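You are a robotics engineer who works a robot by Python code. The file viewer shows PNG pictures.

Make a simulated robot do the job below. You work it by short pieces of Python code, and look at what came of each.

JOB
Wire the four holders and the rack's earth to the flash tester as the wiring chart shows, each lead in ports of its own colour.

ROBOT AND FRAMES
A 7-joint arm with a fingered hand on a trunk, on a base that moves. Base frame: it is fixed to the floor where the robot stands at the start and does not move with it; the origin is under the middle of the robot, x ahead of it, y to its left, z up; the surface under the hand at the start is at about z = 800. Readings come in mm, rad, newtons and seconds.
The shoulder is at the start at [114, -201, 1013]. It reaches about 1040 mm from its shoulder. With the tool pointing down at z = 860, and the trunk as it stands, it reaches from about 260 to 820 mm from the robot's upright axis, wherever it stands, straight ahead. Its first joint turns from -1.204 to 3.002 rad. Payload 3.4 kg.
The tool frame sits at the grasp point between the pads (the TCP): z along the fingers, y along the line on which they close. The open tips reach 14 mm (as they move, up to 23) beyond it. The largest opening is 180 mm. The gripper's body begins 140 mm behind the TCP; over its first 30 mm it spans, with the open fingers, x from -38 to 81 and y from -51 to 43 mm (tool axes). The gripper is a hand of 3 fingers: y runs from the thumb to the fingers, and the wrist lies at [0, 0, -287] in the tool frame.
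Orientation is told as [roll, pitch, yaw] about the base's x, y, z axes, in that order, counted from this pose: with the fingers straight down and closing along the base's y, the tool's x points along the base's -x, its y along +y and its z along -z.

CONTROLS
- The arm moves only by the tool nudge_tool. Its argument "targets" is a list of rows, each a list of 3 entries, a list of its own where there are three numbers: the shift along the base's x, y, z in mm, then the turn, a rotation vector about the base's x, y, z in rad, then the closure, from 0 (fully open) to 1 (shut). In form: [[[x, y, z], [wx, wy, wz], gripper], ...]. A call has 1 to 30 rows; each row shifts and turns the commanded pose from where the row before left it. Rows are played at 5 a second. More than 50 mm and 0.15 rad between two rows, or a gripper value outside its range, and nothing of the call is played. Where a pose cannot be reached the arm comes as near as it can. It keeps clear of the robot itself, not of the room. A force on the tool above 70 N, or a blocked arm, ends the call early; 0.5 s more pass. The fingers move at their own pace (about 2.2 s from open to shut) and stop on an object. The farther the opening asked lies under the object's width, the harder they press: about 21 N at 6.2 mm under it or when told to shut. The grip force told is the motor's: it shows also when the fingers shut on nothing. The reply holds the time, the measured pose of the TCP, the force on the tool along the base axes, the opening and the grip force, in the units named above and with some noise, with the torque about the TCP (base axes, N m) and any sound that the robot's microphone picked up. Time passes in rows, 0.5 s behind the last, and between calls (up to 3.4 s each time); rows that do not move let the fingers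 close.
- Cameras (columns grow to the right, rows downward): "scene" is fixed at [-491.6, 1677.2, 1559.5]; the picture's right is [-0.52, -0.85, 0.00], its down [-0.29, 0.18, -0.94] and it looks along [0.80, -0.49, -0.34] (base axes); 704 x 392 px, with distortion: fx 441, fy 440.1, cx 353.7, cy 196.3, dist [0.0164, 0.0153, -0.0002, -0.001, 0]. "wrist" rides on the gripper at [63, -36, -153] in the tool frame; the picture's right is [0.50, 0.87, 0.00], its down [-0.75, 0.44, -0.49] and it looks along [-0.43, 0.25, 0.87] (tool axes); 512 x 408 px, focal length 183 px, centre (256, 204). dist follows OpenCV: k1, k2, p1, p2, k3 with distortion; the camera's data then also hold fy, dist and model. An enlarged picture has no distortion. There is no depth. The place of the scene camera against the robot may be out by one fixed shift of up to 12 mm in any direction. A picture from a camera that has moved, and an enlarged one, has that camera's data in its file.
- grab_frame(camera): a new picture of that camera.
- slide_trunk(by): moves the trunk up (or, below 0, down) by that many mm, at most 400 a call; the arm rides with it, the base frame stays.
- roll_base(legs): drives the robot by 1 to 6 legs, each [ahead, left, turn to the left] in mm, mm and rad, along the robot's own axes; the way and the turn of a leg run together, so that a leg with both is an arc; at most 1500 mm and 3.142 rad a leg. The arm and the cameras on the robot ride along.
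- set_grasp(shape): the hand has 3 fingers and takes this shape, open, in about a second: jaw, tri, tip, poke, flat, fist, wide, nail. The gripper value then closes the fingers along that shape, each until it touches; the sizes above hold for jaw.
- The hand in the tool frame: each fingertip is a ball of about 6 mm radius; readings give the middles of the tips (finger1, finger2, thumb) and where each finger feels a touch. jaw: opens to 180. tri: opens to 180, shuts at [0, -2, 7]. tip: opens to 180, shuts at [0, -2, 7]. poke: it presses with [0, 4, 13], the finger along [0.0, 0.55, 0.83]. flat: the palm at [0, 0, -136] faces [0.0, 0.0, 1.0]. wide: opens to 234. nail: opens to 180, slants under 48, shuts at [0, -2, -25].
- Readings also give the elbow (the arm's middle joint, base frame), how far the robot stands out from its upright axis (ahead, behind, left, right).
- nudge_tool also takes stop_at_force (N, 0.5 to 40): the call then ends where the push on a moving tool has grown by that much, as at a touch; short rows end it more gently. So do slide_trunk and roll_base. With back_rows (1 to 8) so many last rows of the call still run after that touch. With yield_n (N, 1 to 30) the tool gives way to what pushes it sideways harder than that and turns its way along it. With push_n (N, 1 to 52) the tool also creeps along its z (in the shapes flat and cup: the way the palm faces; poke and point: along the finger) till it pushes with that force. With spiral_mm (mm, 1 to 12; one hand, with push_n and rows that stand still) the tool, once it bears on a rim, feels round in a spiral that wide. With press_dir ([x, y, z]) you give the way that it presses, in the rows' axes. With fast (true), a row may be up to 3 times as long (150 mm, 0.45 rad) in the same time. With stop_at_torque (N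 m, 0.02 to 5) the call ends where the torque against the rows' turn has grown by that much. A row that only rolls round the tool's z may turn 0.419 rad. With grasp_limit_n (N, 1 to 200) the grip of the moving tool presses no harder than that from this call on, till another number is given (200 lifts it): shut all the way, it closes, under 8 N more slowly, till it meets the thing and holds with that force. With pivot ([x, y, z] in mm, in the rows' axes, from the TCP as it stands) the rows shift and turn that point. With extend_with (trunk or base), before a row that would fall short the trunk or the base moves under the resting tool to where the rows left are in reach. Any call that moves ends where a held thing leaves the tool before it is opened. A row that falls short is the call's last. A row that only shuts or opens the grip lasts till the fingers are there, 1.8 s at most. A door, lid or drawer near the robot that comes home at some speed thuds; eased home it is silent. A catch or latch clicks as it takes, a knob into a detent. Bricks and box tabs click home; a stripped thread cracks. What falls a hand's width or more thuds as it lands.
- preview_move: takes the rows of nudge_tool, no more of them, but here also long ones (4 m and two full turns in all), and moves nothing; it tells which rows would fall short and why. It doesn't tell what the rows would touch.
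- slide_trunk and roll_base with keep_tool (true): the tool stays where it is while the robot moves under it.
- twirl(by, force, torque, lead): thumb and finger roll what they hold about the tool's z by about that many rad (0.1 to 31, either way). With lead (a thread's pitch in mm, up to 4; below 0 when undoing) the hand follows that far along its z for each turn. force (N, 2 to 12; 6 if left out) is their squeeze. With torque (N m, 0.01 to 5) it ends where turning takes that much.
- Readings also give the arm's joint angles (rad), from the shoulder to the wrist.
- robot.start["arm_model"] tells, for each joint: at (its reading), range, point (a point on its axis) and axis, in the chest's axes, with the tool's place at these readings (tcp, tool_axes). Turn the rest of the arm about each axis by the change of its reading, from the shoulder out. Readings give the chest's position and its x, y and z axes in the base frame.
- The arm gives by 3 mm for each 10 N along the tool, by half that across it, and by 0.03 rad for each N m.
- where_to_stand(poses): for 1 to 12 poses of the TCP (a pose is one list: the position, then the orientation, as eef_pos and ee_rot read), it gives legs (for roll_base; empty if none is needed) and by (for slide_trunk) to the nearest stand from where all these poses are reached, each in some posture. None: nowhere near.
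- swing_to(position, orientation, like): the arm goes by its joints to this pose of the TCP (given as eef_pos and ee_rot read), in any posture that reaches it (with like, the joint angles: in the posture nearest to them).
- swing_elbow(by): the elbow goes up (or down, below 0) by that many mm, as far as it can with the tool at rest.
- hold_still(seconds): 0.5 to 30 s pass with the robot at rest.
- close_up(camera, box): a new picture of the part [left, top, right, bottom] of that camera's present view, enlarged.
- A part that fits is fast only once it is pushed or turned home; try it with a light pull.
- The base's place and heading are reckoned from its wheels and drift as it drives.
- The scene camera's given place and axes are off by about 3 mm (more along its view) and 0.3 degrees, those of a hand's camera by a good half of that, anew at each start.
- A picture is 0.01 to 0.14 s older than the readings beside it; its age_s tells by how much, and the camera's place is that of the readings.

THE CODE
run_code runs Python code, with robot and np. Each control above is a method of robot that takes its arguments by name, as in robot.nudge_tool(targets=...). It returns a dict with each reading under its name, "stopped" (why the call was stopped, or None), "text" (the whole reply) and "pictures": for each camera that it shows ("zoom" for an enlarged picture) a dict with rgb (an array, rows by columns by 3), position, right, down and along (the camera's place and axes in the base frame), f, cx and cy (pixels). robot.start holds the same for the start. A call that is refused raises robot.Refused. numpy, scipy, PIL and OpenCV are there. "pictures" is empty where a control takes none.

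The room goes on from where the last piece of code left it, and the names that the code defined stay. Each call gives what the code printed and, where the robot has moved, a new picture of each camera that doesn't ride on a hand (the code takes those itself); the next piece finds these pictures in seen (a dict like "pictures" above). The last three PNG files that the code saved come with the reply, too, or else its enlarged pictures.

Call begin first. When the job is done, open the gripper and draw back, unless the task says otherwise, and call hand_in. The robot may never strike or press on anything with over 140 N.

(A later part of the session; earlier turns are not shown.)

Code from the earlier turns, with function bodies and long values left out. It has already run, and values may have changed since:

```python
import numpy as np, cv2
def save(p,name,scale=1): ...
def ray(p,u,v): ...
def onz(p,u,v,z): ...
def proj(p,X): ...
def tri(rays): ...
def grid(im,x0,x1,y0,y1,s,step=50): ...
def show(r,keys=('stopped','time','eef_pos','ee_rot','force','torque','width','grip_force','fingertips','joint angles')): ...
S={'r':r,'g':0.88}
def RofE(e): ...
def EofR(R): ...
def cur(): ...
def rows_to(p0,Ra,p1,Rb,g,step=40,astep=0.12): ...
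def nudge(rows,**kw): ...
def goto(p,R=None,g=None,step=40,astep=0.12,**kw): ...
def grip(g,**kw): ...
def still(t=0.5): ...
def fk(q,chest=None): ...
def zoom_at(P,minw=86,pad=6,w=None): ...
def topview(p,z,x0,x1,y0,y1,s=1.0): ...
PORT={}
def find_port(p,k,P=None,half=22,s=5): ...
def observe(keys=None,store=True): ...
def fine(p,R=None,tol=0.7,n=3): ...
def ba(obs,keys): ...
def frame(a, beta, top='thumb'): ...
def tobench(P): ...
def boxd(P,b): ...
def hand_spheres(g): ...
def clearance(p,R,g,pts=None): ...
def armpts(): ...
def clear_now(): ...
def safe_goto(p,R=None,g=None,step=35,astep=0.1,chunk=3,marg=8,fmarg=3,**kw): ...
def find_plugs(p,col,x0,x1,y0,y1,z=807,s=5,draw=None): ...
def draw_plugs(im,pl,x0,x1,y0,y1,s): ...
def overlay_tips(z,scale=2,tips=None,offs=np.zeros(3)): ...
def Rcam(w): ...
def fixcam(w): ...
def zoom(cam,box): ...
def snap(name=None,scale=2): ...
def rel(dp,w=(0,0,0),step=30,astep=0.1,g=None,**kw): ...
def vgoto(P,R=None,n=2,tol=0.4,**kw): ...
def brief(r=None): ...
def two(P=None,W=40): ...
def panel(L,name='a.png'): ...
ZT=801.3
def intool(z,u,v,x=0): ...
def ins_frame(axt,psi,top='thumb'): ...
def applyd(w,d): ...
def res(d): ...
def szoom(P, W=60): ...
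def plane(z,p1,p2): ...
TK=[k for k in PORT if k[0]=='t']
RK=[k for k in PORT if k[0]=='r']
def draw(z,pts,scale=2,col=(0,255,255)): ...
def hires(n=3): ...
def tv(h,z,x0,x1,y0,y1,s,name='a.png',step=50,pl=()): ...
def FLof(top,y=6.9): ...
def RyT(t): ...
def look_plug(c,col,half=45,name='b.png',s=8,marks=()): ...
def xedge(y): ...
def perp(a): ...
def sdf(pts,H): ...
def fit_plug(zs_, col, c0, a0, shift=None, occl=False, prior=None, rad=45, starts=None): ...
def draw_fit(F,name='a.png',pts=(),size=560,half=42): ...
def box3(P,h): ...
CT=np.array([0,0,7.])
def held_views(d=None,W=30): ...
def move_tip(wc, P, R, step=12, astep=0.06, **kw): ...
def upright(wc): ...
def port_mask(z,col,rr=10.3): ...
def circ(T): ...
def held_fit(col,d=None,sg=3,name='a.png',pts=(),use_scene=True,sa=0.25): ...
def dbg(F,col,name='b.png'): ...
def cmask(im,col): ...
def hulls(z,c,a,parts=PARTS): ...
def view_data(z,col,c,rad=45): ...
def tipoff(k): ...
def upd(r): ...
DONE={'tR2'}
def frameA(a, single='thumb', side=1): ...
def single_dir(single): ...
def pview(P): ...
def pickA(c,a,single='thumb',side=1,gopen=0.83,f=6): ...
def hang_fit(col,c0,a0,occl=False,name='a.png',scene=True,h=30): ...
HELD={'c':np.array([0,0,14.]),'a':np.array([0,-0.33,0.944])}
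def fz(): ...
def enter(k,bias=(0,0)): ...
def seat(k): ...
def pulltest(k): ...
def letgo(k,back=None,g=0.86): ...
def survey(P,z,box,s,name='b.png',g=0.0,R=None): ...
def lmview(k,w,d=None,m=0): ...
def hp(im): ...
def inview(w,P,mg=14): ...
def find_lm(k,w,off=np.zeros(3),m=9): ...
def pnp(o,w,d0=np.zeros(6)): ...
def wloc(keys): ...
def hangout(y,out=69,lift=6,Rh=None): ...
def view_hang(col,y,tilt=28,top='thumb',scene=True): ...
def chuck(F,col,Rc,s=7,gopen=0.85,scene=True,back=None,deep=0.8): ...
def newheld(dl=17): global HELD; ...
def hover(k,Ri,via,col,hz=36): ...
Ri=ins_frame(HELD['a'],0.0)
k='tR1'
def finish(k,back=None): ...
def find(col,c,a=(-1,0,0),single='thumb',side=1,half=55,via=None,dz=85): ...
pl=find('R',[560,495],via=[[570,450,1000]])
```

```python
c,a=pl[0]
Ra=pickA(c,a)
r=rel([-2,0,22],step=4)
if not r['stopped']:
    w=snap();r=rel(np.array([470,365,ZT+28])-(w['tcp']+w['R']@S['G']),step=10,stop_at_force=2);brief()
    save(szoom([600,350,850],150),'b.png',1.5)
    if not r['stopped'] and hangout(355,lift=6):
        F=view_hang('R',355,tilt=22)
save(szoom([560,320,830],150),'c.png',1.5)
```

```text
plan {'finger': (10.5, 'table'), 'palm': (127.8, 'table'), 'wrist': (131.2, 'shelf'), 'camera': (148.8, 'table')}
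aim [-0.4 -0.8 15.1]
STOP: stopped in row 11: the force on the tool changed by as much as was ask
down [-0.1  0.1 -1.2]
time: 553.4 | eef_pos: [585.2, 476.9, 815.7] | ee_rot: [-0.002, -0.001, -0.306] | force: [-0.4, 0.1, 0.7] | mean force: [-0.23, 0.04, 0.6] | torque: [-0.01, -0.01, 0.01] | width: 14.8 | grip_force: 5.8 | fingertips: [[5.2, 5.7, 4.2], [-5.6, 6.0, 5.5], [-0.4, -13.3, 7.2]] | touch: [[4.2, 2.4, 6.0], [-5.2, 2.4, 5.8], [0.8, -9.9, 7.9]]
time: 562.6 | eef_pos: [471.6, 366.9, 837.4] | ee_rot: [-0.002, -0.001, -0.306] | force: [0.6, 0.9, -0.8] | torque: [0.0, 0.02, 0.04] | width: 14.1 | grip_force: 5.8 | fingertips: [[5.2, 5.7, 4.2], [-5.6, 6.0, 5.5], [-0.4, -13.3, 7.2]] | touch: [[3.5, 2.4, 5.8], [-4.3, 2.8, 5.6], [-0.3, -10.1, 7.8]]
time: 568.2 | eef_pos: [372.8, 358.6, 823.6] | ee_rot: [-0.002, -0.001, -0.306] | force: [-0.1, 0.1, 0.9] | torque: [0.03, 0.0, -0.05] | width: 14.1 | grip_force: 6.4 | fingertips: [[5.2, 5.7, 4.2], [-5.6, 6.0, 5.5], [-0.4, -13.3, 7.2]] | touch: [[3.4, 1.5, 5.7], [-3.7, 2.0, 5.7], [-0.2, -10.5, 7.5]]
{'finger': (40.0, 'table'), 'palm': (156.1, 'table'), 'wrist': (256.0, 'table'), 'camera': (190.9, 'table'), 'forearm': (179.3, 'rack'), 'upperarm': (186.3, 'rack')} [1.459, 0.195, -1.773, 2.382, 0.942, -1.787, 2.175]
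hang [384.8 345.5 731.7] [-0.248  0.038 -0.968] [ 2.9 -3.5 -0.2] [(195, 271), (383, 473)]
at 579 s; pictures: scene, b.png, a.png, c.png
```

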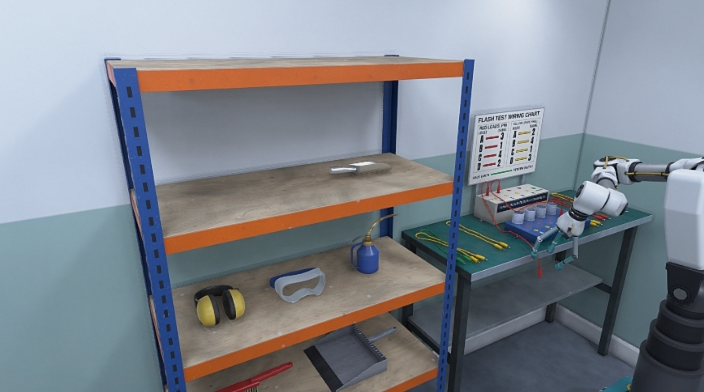

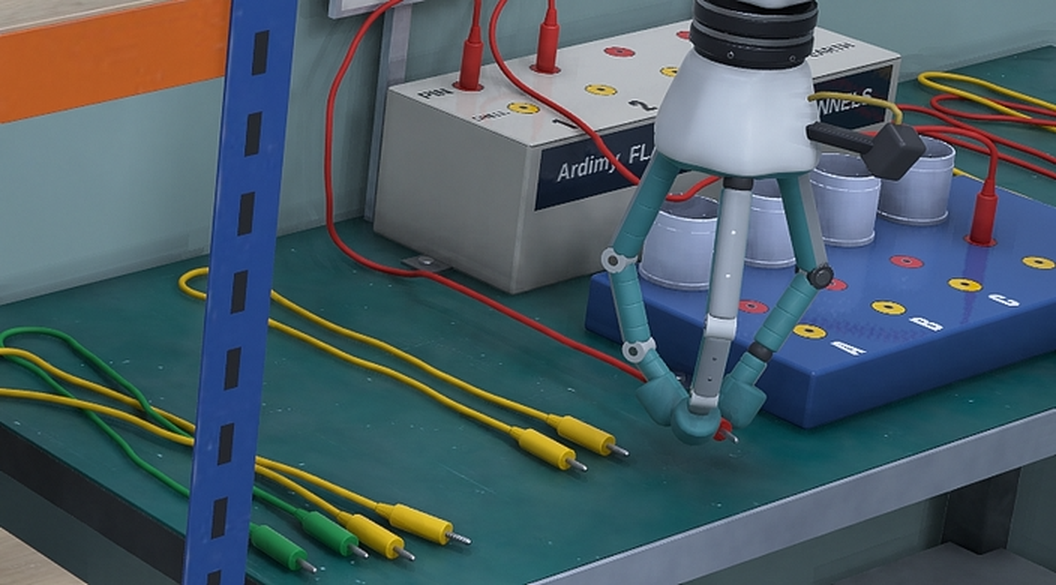

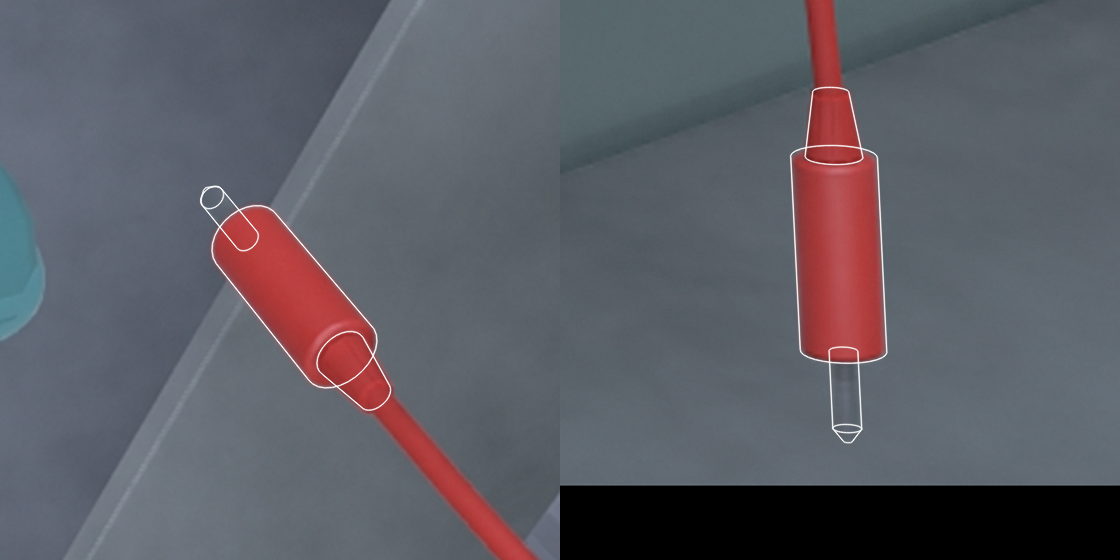

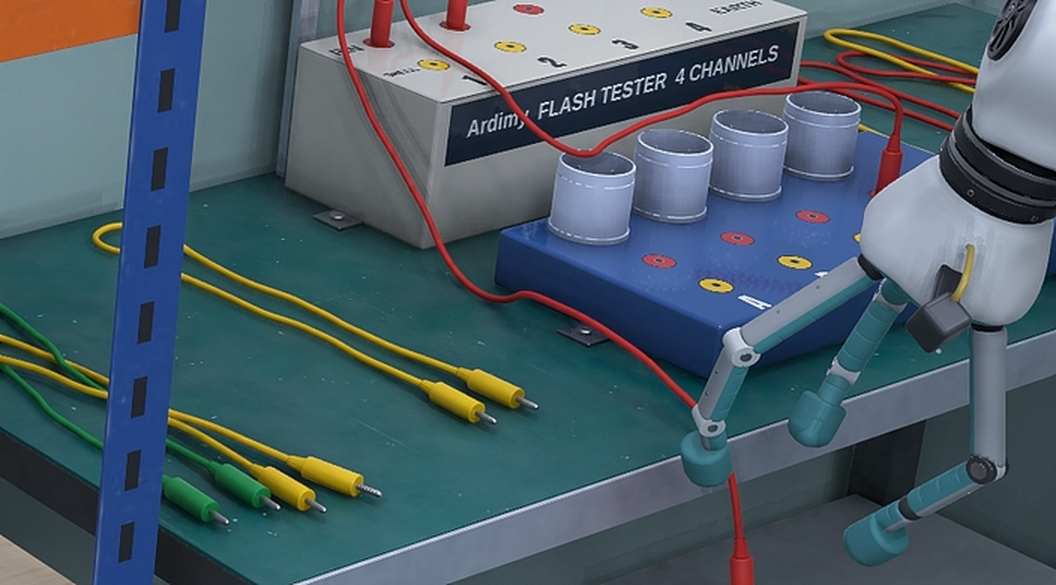

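```python
def good_chuck():
    r=S['r'];cc=circ(r['fingertips']);rad=np.linalg.norm(np.array(r['fingertips'])[0,:2]-cc)
    ok=abs(cc[0])<1.8 and -1.5<cc[1]<3.2 and 8.3<rad<12;print('chuck ok',ok,cc.round(1),round(rad,1));return ok
Rc=frame([-1,0,0],np.radians(-18),'thumb')
F=chuck(F,'R',Rc)
if F and good_chuck():
    newheld();Ri=ins_frame(HELD['a'],0.0);k='rRB'
    r=rel([-8,0,45],step=10,stop_at_force=3)
    F=hover(k,Ri,[[410,345,920],[520,300,1060],[590,190,1080]],'R')
```

```text
plan {'finger': (4.9, 'table'), 'palm': (77.2, 'table'), 'wrist': (175.2, 'table'), 'camera': (118.8, 'table')}
hang [385.3 345.8 732.3] [-0.253  0.041 -0.967] [ 3.1 -3.  -0.1] [(211, 348), (97, 180)]
hang [386.5 344.2 731.6] [-0.252  0.044 -0.967] [ 3.5 -2.5 -0.2] [(239, 334), (377, 469)]
at [ 0.7 -2.   0.5]
time: 590.6 | eef_pos: [388.1, 342.2, 745.1] | ee_rot: [0.313, -0.001, -1.57] | force: [-1.4, 0.1, 0.0] | mean force: [0.21, -0.18, 0.06] | torque: [0.04, 0.02, -0.06] | width: 9.3 | grip_force: 14.4 | fingertips: [[11.4, 5.5, 6.6], [-6.9, 4.1, 6.5], [0.2, -7.2, 5.9]] | touch: [[8.3, 5.9, 5.6], [-3.8, 3.9, 6.1], [1.2, -3.3, 6.8]]
circ [2.5 2.1]
chuck ok False [2.5 2.1] 9.6
at 591 s; pictures: scene, a.png, b.png
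```

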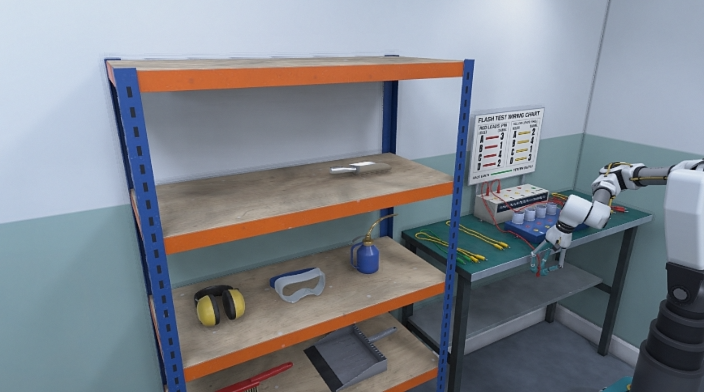

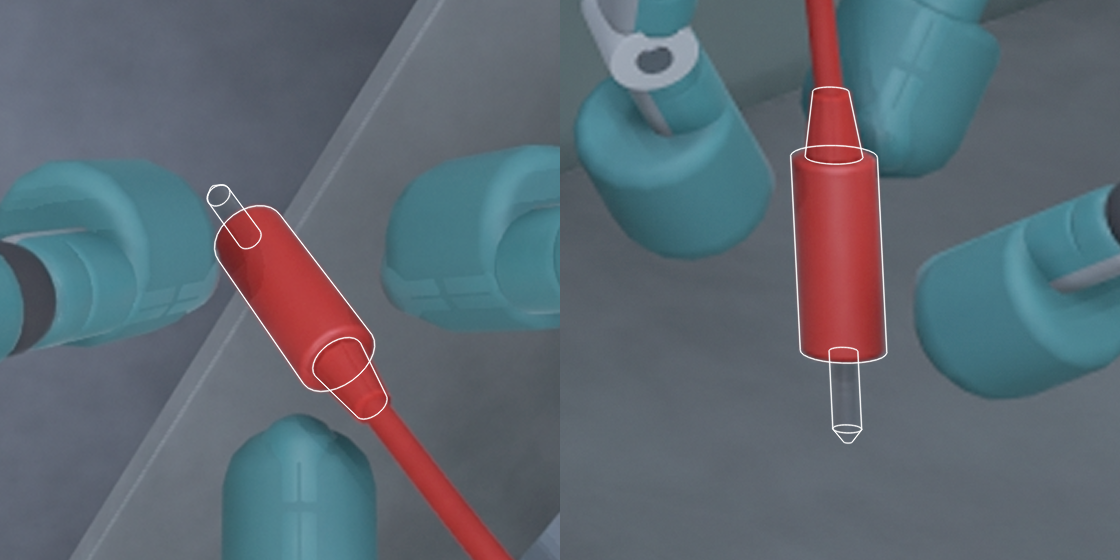

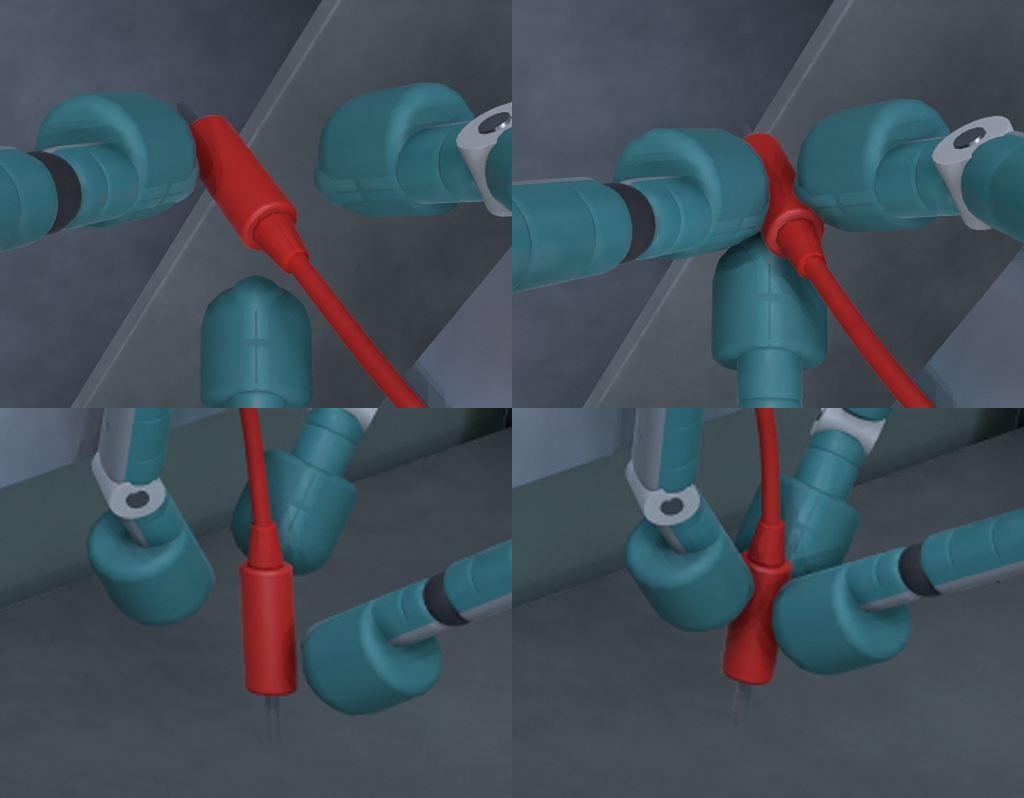

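```python
def rechuck(F,col,Rc,s=7,scene=True,back=(-1,0,0),deep=0.8):
    grip(0.86);still(0.8)
    F=hang_fit(col,F['c'],F['a'],occl=True,scene=scene,name=None)
    C=F['c']-F['a']*s;Pg=C-Rc@CT-np.array(back)*deep
    w=vgoto(Pg,Rc,n=7,tol=0.9,step=2,stop_at_force=1.5);print('at',(w['tcp']-Pg).round(1))
    S['g']=1.0
    r=upd(robot.nudge_tool(targets=[[[0,0,0],[0,0,0],1.0]]*3,grasp_limit_n=6))
    r=upd(robot.nudge_tool(targets=[[[0,0,0],[0,0,0],1.0]]*4,grasp_limit_n=14));brief()
    return F
def chuck(F,col,Rc,s=7,gopen=0.85,scene=True,back=None,deep=0.8):
    back=np.array([-1.,0,0]) if back is None else np.array(back,float)
    C=F['c']-F['a']*s;Pg=C-Rc@CT;print('plan',clearance(Pg,Rc,gopen))
    r=safe_goto(Pg+back*36+[0,0,16],Rc,g=gopen,step=20)
    if r is None: return None
    vgoto(Pg+back*26+[0,0,6],Rc,n=1,step=10);still(0.8)
    F=hang_fit(col,F['c'],F['a'],occl=True,scene=scene,name=None)
    Pg=F['c']-F['a']*s-Rc@CT
    w=vgoto(Pg+back*14+[0,0,1],Rc,n=2,step=10)
    r=rel(Pg+back*1-w['tcp'],step=2.5,stop_at_force=1.5)
    for i in range(3):
        F=rechuck(F,col,Rc,s,scene,back,deep)
        if good_chuck(): break
    panel([two()],'c.png')
    return F
for i in range(3):
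    F=rechuck(F,'R',Rc)
    if good_chuck(): break
if good_chuck():
    newheld();Ri=ins_frame(HELD['a'],0.0);k='rRB'
    r=rel([-8,0,45],step=10,stop_at_force=3)
    F=hover(k,Ri,[[410,345,920],[520,300,1060],[590,190,1080]],'R')
```

```text
hang [386.1 344.8 731.1] [-0.253  0.048 -0.966] [ 3.6 -3.2 -0.2] [(211, 335), (372, 464)]
at [ 0.2  0.5 -0.4]
time: 600.5 | eef_pos: [386.9, 343.3, 744.5] | ee_rot: [0.314, 0.0, -1.571] | force: [0.6, 0.2, -0.1] | mean force: [-0.15, -0.29, -0.09] | torque: [0.0, 0.03, 0.0] | width: 11.9 | grip_force: 14.2 | fingertips: [[9.5, 4.8, 6.4], [-8.9, 3.4, 6.2], [0.3, -8.8, 5.5]] | touch: [[6.0, 4.1, 6.0], [-4.5, 3.0, 6.3], [0.1, -5.9, 7.1]]
chuck ok True [0.5 0.9] 9.8
chuck ok True [0.5 0.9] 9.8
time: 616.1 | eef_pos: [536.5, 163.3, 916.8] | ee_rot: [0.3, -0.005, -1.568] | force: [-0.2, 0.5, -0.4] | mean force: [-0.33, -0.16, -0.22] | torque: [-0.02, 0.0, 0.03] | width: 11.1 | grip_force: 14.4 | fingertips: [[8.9, 5.1, 6.9], [-7.9, 4.4, 5.4], [0.3, -8.8, 5.5]] | touch: [[5.6, 4.4, 6.0], [-5.3, 3.8, 6.3], [0.3, -6.1, 6.2]]
{'finger': (37.5, 'holders'), 'palm': (154.2, 'holders'), 'wrist': (255.7, 'holders'), 'camera': (184.4, 'holders'), 'forearm': (215.4, 'rwall'), 'upperarm': (222.4, 'rwall')}
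[-5.160e-01 -4.361e+00  6.410e-01  0.000e+00 -1.000e-03  1.000e-03] (6, 0.36)
held c [ 1.15 -1.8  12.05] a [-0.002 -0.296  0.955] tip [  1.11 -10.4   39.75] circ [0.7 0.6] world a [ 0.    -0.007 -1.   ] sh [ 0.33 -1.01 -0.15] [(202, 504), (172, 474)]
tip-port [-1.5 -1.2 37. ]
at 616 s; pictures: scene, a.png, b.png
```

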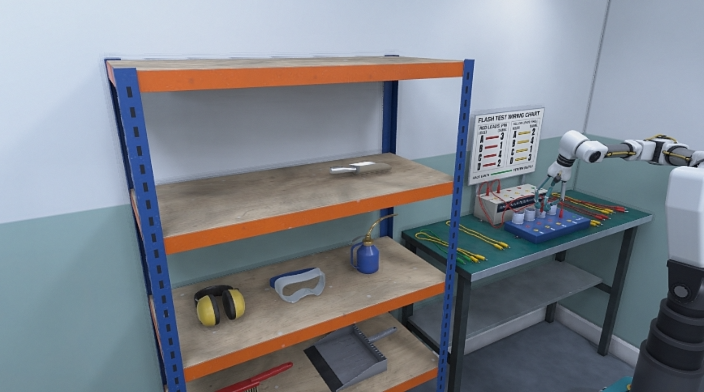

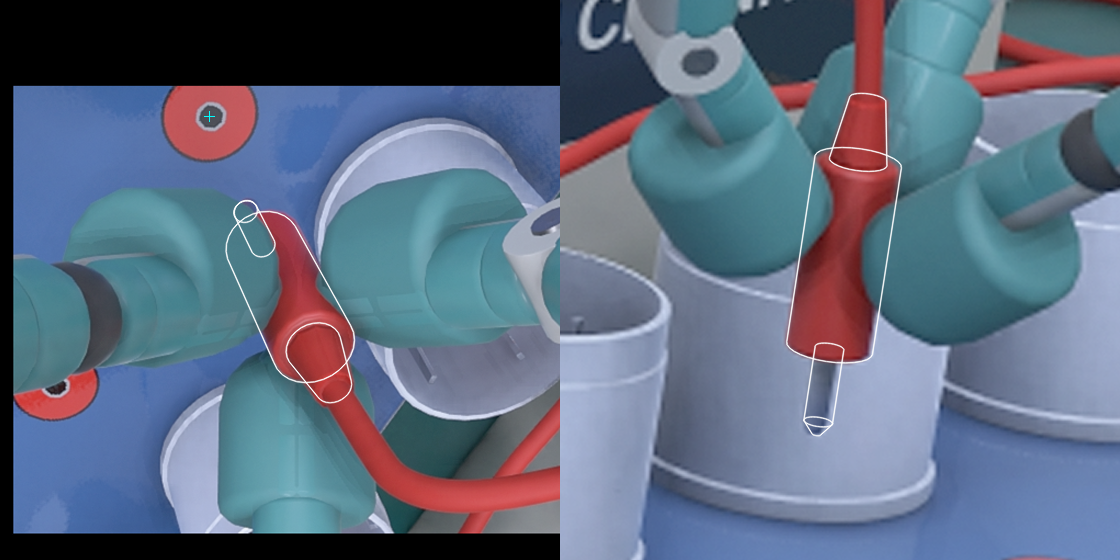

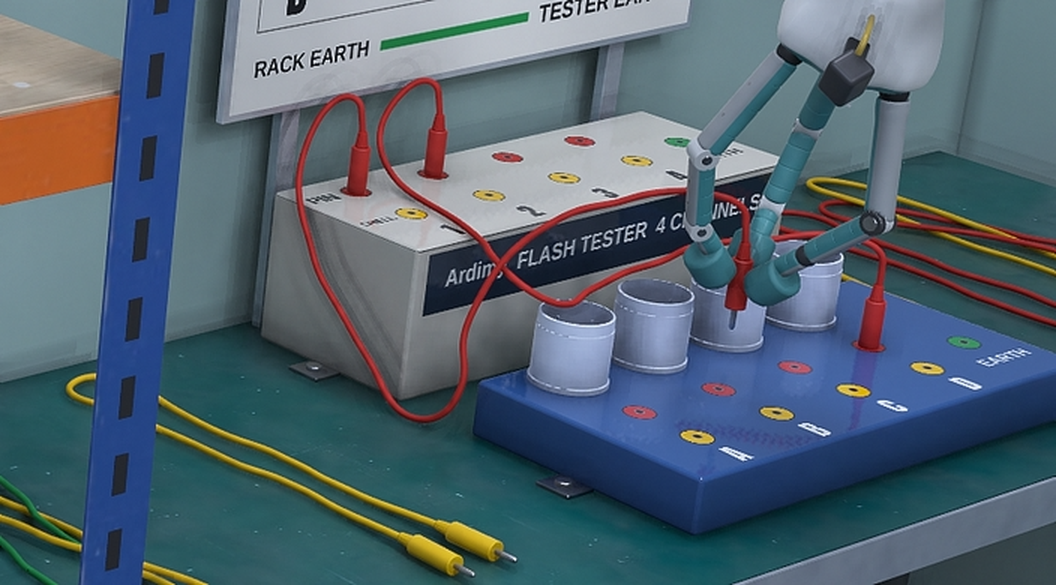

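```python
finish(k)
```

```text
hover [-0.08 -0.28  3.12] (6, 0.34) tilt 0.0
STOP: stopped in row 10: the force on the tool changed by as much as was ask
enter [-0.51 -1.09 -6.21] (6, 0.37) f -0.57
NOTE: heard: snap
seat [(np.float64(-6.6), 3.7), (np.float64(-10.1), 4.8), (np.float64(-10.8), 6.4), (np.float64(-11.6), 8.4), (np.float64(-12.4), 10.2), (np.float64(-13.0), 11.8), (np.float64(-16.4), 8.7), (np.float64(-17.1), 13.1), (np.float64(-17.2), 16.8)] [  0.4  -0.3 -17.2]
time: 635.6 | eef_pos: [538.9, 163.8, 862.3] | ee_rot: [0.302, 0.003, -1.579] | force: [-4.3, -1.8, 16.1] | mean force: [-3.74, -2.05, 16.78] | torque: [-0.02, 0.07, 0.03] | width: 11.1 | grip_force: 20.8 | fingertips: [[7.7, 5.9, 5.7], [-7.0, 4.4, 5.9], [-0.1, -8.5, 5.9]] | touch: [[6.4, 4.2, 5.8], [-5.3, 4.0, 5.8], [0.0, -5.9, 6.4]]
pull [11.7, 6.4, 2.7, 1.2, -1.0, -4.2] [  0.5  -0.7 -15.3]
holds True
at 656 s; pictures: scene, a.png, b.png
```

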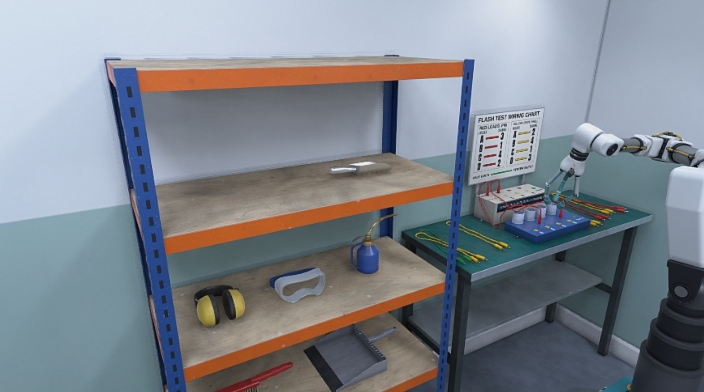

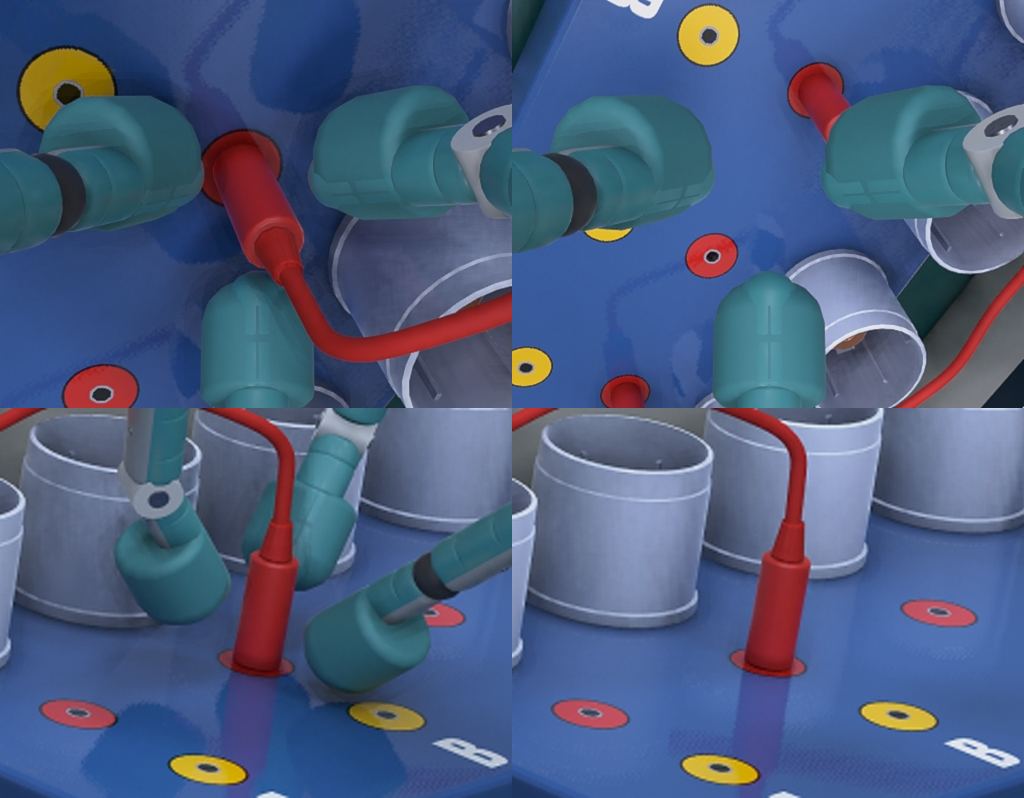

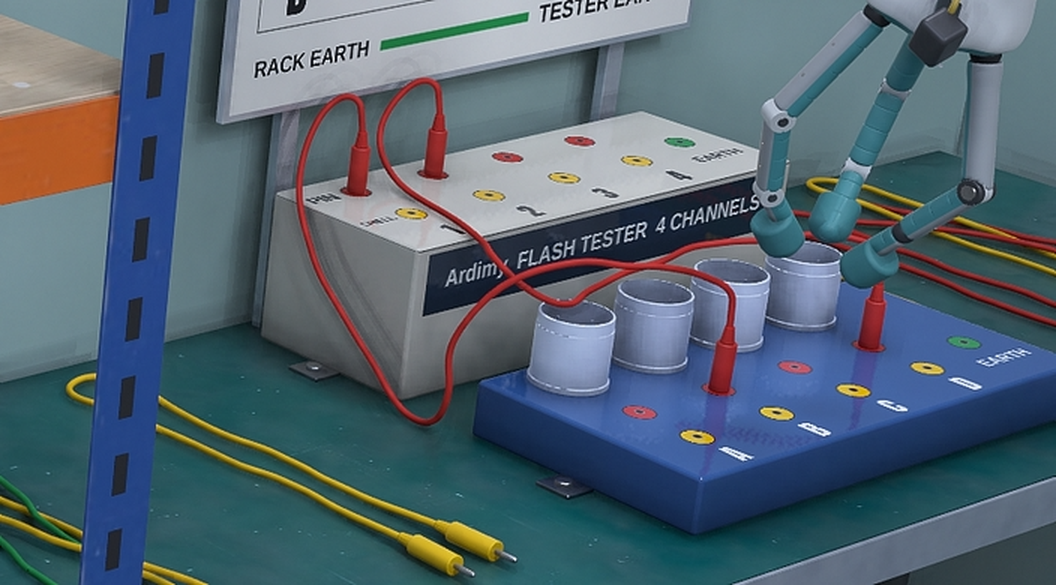

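```python
r=safe_goto([480,100,1020]);r=safe_goto([500,-60,1020],frame([-1,0,0],0,'thumb'));print(clear_now(),S['r']['joint angles'],S['r']['elbow'])
h=survey([540,-230,1000],ZT+6,(380,860,-500,0),2,R=frame([-1,0,0],0,'thumb'),g=0.3);print(clear_now(),S['r']['joint angles'],S['r']['elbow'])
for col in 'RY':
    for c,a in find_plugs(h,col,430,600,-440,-70,z=ZT+6)[0]: print(col,c.round(1),a.round(3))
```

```text
{'finger': (145.6, 'holders'), 'palm': (248.5, 'chart'), 'wrist': (232.4, 'chart'), 'camera': (288.3, 'holders'), 'forearm': (119.7, 'rwall'), 'upperarm': (126.7, 'rwall')} [1.77, 1.075, -1.297, 1.969, 1.754, -1.888, 0.923] [214.0, -262.5, 1194.5]
{'finger': (160.6, 'tester'), 'palm': (184.7, 'rwall'), 'wrist': (164.6, 'rwall'), 'camera': (273.5, 'chart'), 'forearm': (102.6, 'rwall'), 'upperarm': (109.6, 'rwall')} [1.726, 1.157, -1.319, 1.592, 1.597, -1.876, 0.436] [187.4, -276.7, 1184.8]
R [ 509.5 -378.3  807.3] [-0.919 -0.393  0.   ]
R [ 492.1 -350.2  807.3] [-0.927 -0.374  0.   ]
R [ 488.9 -177.4  807.3] [-0.995  0.1    0.   ]
R [ 483.8 -209.4  807.3] [-0.995  0.103  0.   ]
Y [ 515.9 -300.4  807.3] [-1.    -0.029  0.   ]
Y [ 514.2 -268.6  807.3] [-1.  0.  0.]
Y [ 464.8 -117.4  807.3] [-0.998 -0.058  0.   ]
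Y [462.9 -85.3 807.3] [-0.998 -0.057  0.   ]
at 662 s; pictures: scene, b.png
```

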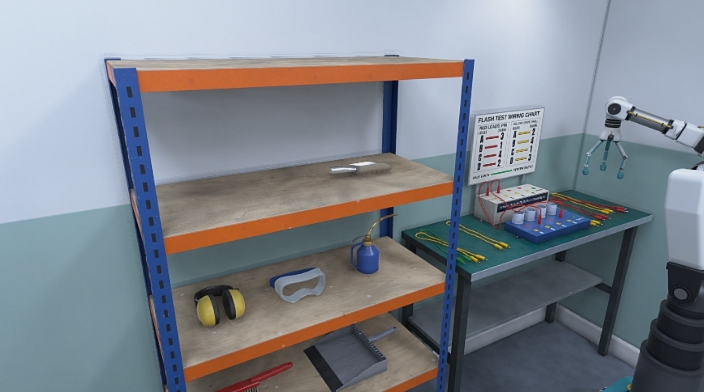

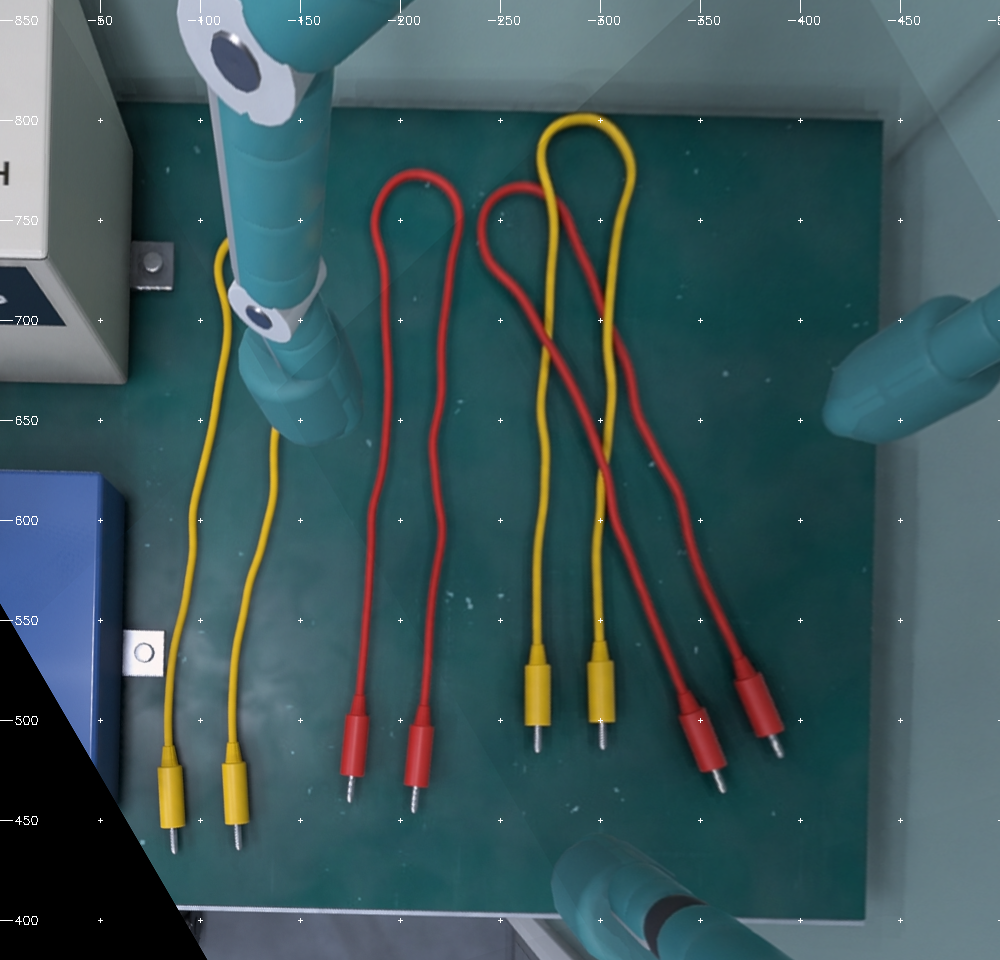

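```python
pl=find('R',[488.9,-177.4],single='f1',side=-1)
c,a=pl[0]
Ra=pickA(c,a,'f1',-1)
if hangout(-172):
    F=view_hang('R',-172,tilt=20)
save(szoom([560,-150,830],130),'b.png',1.5)
```

```text
{'finger': (81.7, 'rack'), 'palm': (197.7, 'rack'), 'wrist': (206.9, 'rwall'), 'camera': (203.5, 'rack'), 'forearm': (83.9, 'rwall'), 'upperarm': (90.9, 'rwall')} [1.541, 1.264, -1.379, 1.862, 1.55, -1.649, 0.07]
[([489.3, -178.7, 807.3], [-0.995, 0.101, 0.0]), ([484.1, -210.9, 807.3], [-0.995, 0.104, 0.0])]
plan {'finger': (10.5, 'table'), 'palm': (127.8, 'table'), 'wrist': (211.7, 'rwall'), 'camera': (130.3, 'rack')}
aim [-1.1 -0.6 14.9]
STOP: stopped in row 11: the force on the tool changed by as much as was ask
down [-2.3 -0.8 -1.1]
time: 675.0 | eef_pos: [486.8, -185.3, 814.2] | ee_rot: [0.004, -0.001, -1.15] | force: [-0.3, 0.2, 1.5] | mean force: [0.33, -0.41, 0.93] | torque: [0.02, 0.01, 0.0] | width: 11.9 | grip_force: 6.0 | fingertips: [[14.3, 8.0, 6.4], [-6.5, 0.5, 6.5], [-0.1, -8.9, 5.6]] | touch: [[10.4, 6.2, 9.3], [-1.9, 1.6, 8.0], [2.4, -5.2, 6.8]]
time: 681.7 | eef_pos: [359.8, -175.7, 824.6] | ee_rot: [0.005, -0.001, -1.15] | force: [0.2, -0.6, 0.7] | torque: [0.0, 0.0, 0.0] | width: 11.8 | grip_force: 6.3 | fingertips: [[14.3, 8.0, 6.4], [-4.6, 1.6, 5.6], [0.4, -7.9, 6.6]] | touch: [[9.8, 6.1, 7.0], [-1.9, 2.8, 6.2], [1.6, -4.7, 6.0]]
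{'finger': (36.1, 'table'), 'palm': (151.6, 'table'), 'wrist': (215.2, 'rwall'), 'camera': (186.8, 'table'), 'forearm': (78.0, 'rwall'), 'upperarm': (85.0, 'rwall')} [0.396, 2.007, -0.981, 2.522, 0.864, -0.656, 1.079]
hang [ 368.8 -174.3  738. ] [-0.318  0.033 -0.947] [ 0.8 -4.9 -0.1] [(206, 285), (337, 429)]
at 695 s; pictures: scene, a.png, b.png
```

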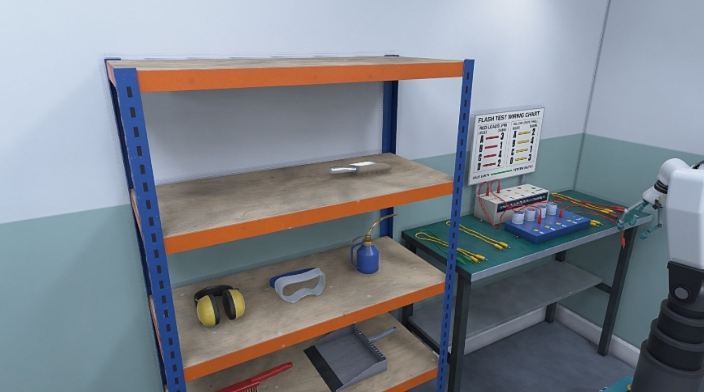

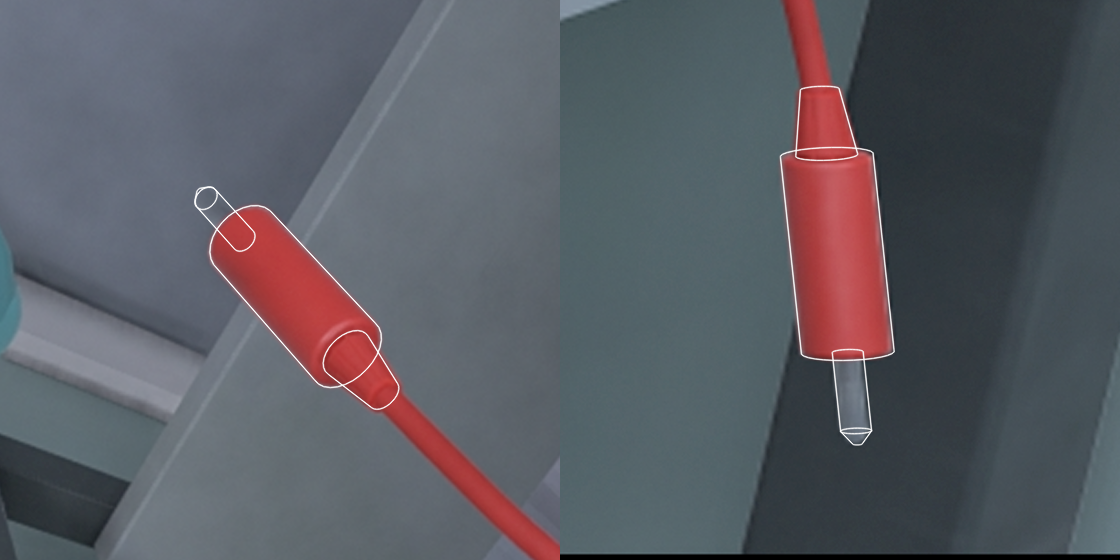

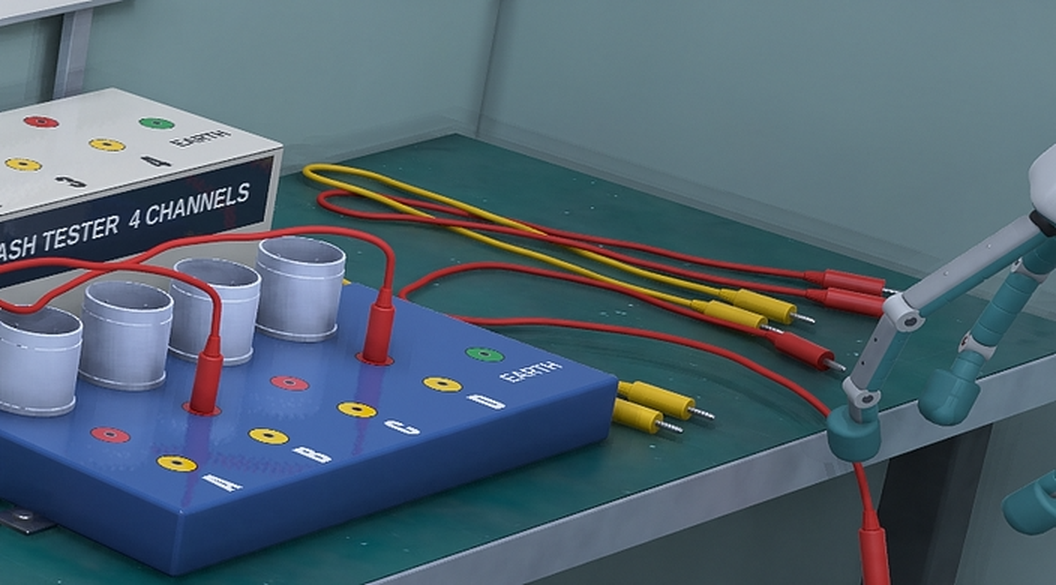

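```python
r=upd(robot.slide_trunk(by=70,keep_tool=True));print(r['joint angles'],r['elbow'],r['chest position'],clear_now())
still(1.0)
F=hang_fit('R',F['c'],F['a'],name=None)
Rc=frame([-1,0,0],np.radians(-14),'thumb')
F=chuck(F,'R',Rc);print(S['r']['joint angles'])
```

```text
[0.314, 1.791, -1.052, 2.393, 0.695, -0.712, 1.115] [-11.5, -321.5, 1299.1] [-28.5, 256.0, 1238.9] {'finger': (34.7, 'table'), 'palm': (150.3, 'table'), 'wrist': (214.0, 'rwall'), 'camera': (185.7, 'table'), 'forearm': (56.1, 'rwall'), 'upperarm': (63.1, 'rwall')}
hang [ 370.5 -173.1  738.4] [-0.317  0.031 -0.948] [ 3.2 -4.1 -0.1] [(239, 303), (339, 433)]
plan {'finger': (3.8, 'table'), 'palm': (79.2, 'table'), 'wrist': (178.0, 'table'), 'camera': (119.2, 'table')}
hang [ 370.1 -173.2  738. ] [-0.343  0.043 -0.939] [ 2.6 -4.6 -0.1] [(211, 347), (100, 159)]
hang [ 370.8 -173.   738.7] [-0.324  0.038 -0.945] [ 3.4 -3.6 -0.1] [(222, 338), (312, 430)]
at [-0.2  0.1  0. ]
time: 710.7 | eef_pos: [371.8, -175.3, 752.0] | ee_rot: [0.248, 0.004, -1.568] | force: [0.1, 0.6, -0.4] | mean force: [-0.2, 0.19, 0.1] | torque: [-0.01, -0.01, 0.04] | width: 12.2 | grip_force: 13.9 | fingertips: [[8.4, 4.4, 6.1], [-9.1, 4.7, 6.6], [0.0, -8.3, 5.0]] | touch: [[5.7, 4.0, 5.7], [-6.3, 4.2, 6.9], [-0.2, -5.5, 7.3]]
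chuck ok True [-0.4  1.1] 9.4
[0.307, 1.546, -0.955, 2.215, 0.869, -0.892, 0.908]
at 711 s; pictures: scene, c.png
```

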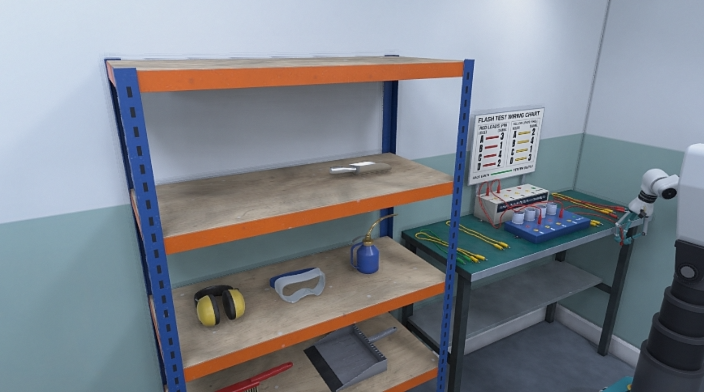

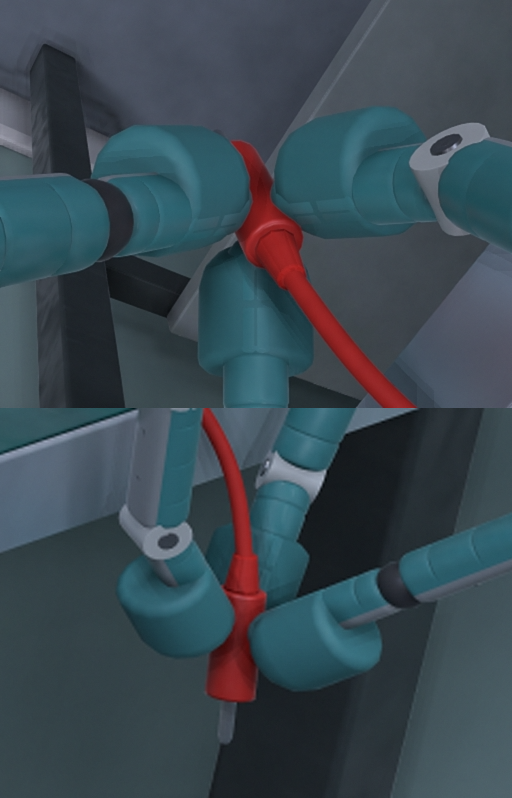

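```python
newheld();Ri=ins_frame(HELD['a'],0.0);k='tR3'
r=rel([-8,0,45],step=10,stop_at_force=3)
F=hover(k,Ri,[[400,-172,900],[540,-160,1020],[690,-40,1040]],'R')
```

```text
time: 733.8 | eef_pos: [765.1, 89.6, 982.1] | ee_rot: [0.295, 0.003, -1.576] | force: [0.1, 0.2, -0.2] | mean force: [-0.09, -0.29, -0.18] | torque: [-0.01, 0.01, 0.03] | width: 11.4 | grip_force: 14.2 | fingertips: [[8.8, 6.1, 6.8], [-8.0, 4.6, 5.7], [-0.4, -8.9, 6.0]] | touch: [[5.4, 4.8, 5.9], [-5.6, 4.0, 6.2], [0.0, -4.8, 7.0]]
{'finger': (16.4, 'chart'), 'palm': (33.6, 'chart'), 'wrist': (49.1, 'chart'), 'camera': (96.8, 'chart'), 'forearm': (61.1, 'chart'), 'upperarm': (262.0, 'rack')}
[-5.290e-01 -2.512e+00  4.400e-02  0.000e+00  2.000e-03  2.000e-03] (6, 0.17)
held c [ 0.91 -0.6  11.71] a [-0.001 -0.231  0.973] tip [ 0.89 -7.31 39.93] circ [0.8 0.7] world a [ 0.061  0.003 -0.998] sh [ 0.44 -0.64 -0.12] [(181, 494), (144, 313)]
tip-port [ 1.  -0.5 38.4]
at 734 s; pictures: scene, a.png, b.png
```

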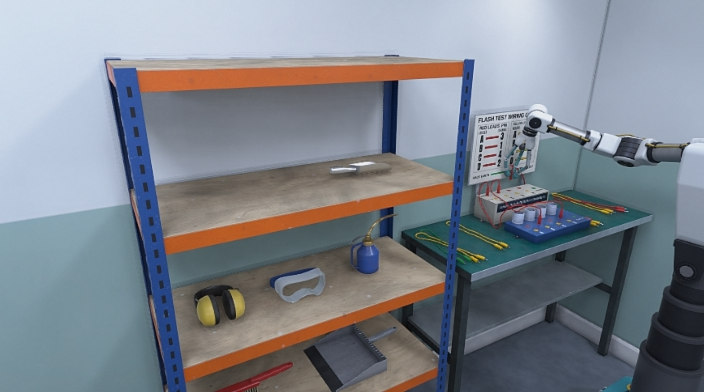

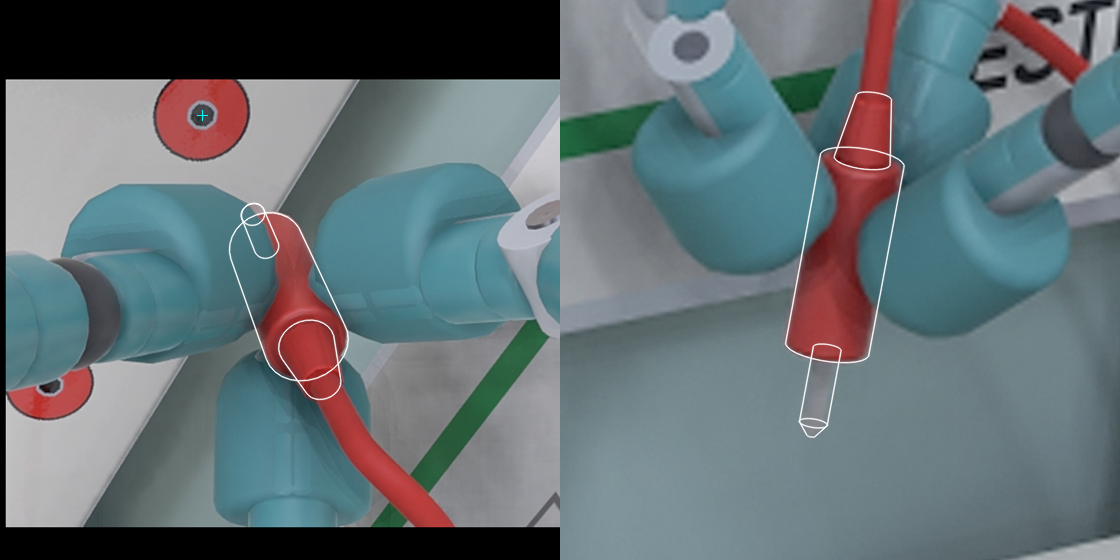

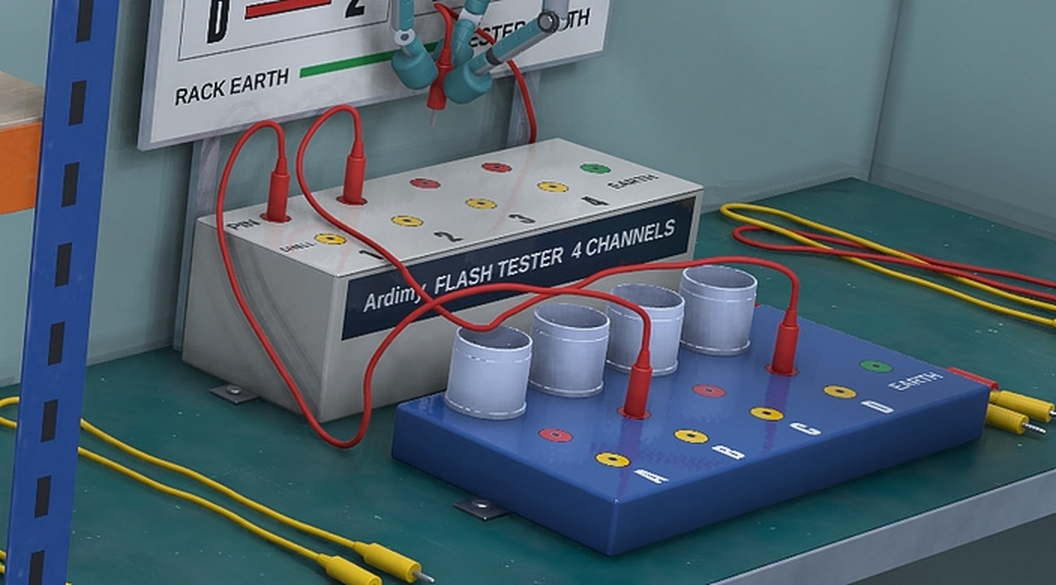

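```python
finish(k)
if k in DONE:
    r=safe_goto([660,20,1070]);h=survey([560,-130,1040],ZT+6,(380,860,-400,100),2,name='b.png',R=frame([-1,0,0],0,'thumb'),g=0.3);save(szoom([700,-40,880],110),'c.png',1.5)
```

```text
hover [-0.72  0.08  2.85] (6, 0.15) tilt 3.5
STOP: stopped in row 10: the force on the tool changed by as much as was ask
enter [ 0.07 -0.26 -5.32] (6, 0.23) f 0.02
NOTE: heard: snap
seat [(np.float64(-6.1), 3.2), (np.float64(-8.9), 3.6), (np.float64(-9.8), 5.8), (np.float64(-10.4), 7.8), (np.float64(-11.1), 9.4), (np.float64(-12.0), 11.3), (np.float64(-16.0), 8.9), (np.float64(-16.1), 11.0), (np.float64(-16.2), 12.6), (np.float64(-16.5), 15.9)] [  0.3   0.  -16.5]
time: 760.5 | eef_pos: [765.6, 89.9, 927.3] | ee_rot: [0.245, 0.002, -1.575] | force: [-0.4, -0.8, 15.4] | mean force: [-0.23, -1.07, 15.86] | torque: [-0.01, -0.01, -0.02] | width: 11.8 | grip_force: 20.7 | fingertips: [[7.6, 5.6, 6.1], [-7.9, 5.7, 5.8], [0.1, -8.4, 4.7]] | touch: [[5.8, 4.1, 5.6], [-5.2, 3.3, 5.7], [-0.6, -5.1, 5.6]]
pull [12.1, 8.1, 4.3, 3.0, 1.6, -0.3, -2.9] [  0.1  -0.1 -15. ]
holds True
at 786 s; pictures: scene, a.png, b.png, c.png
```

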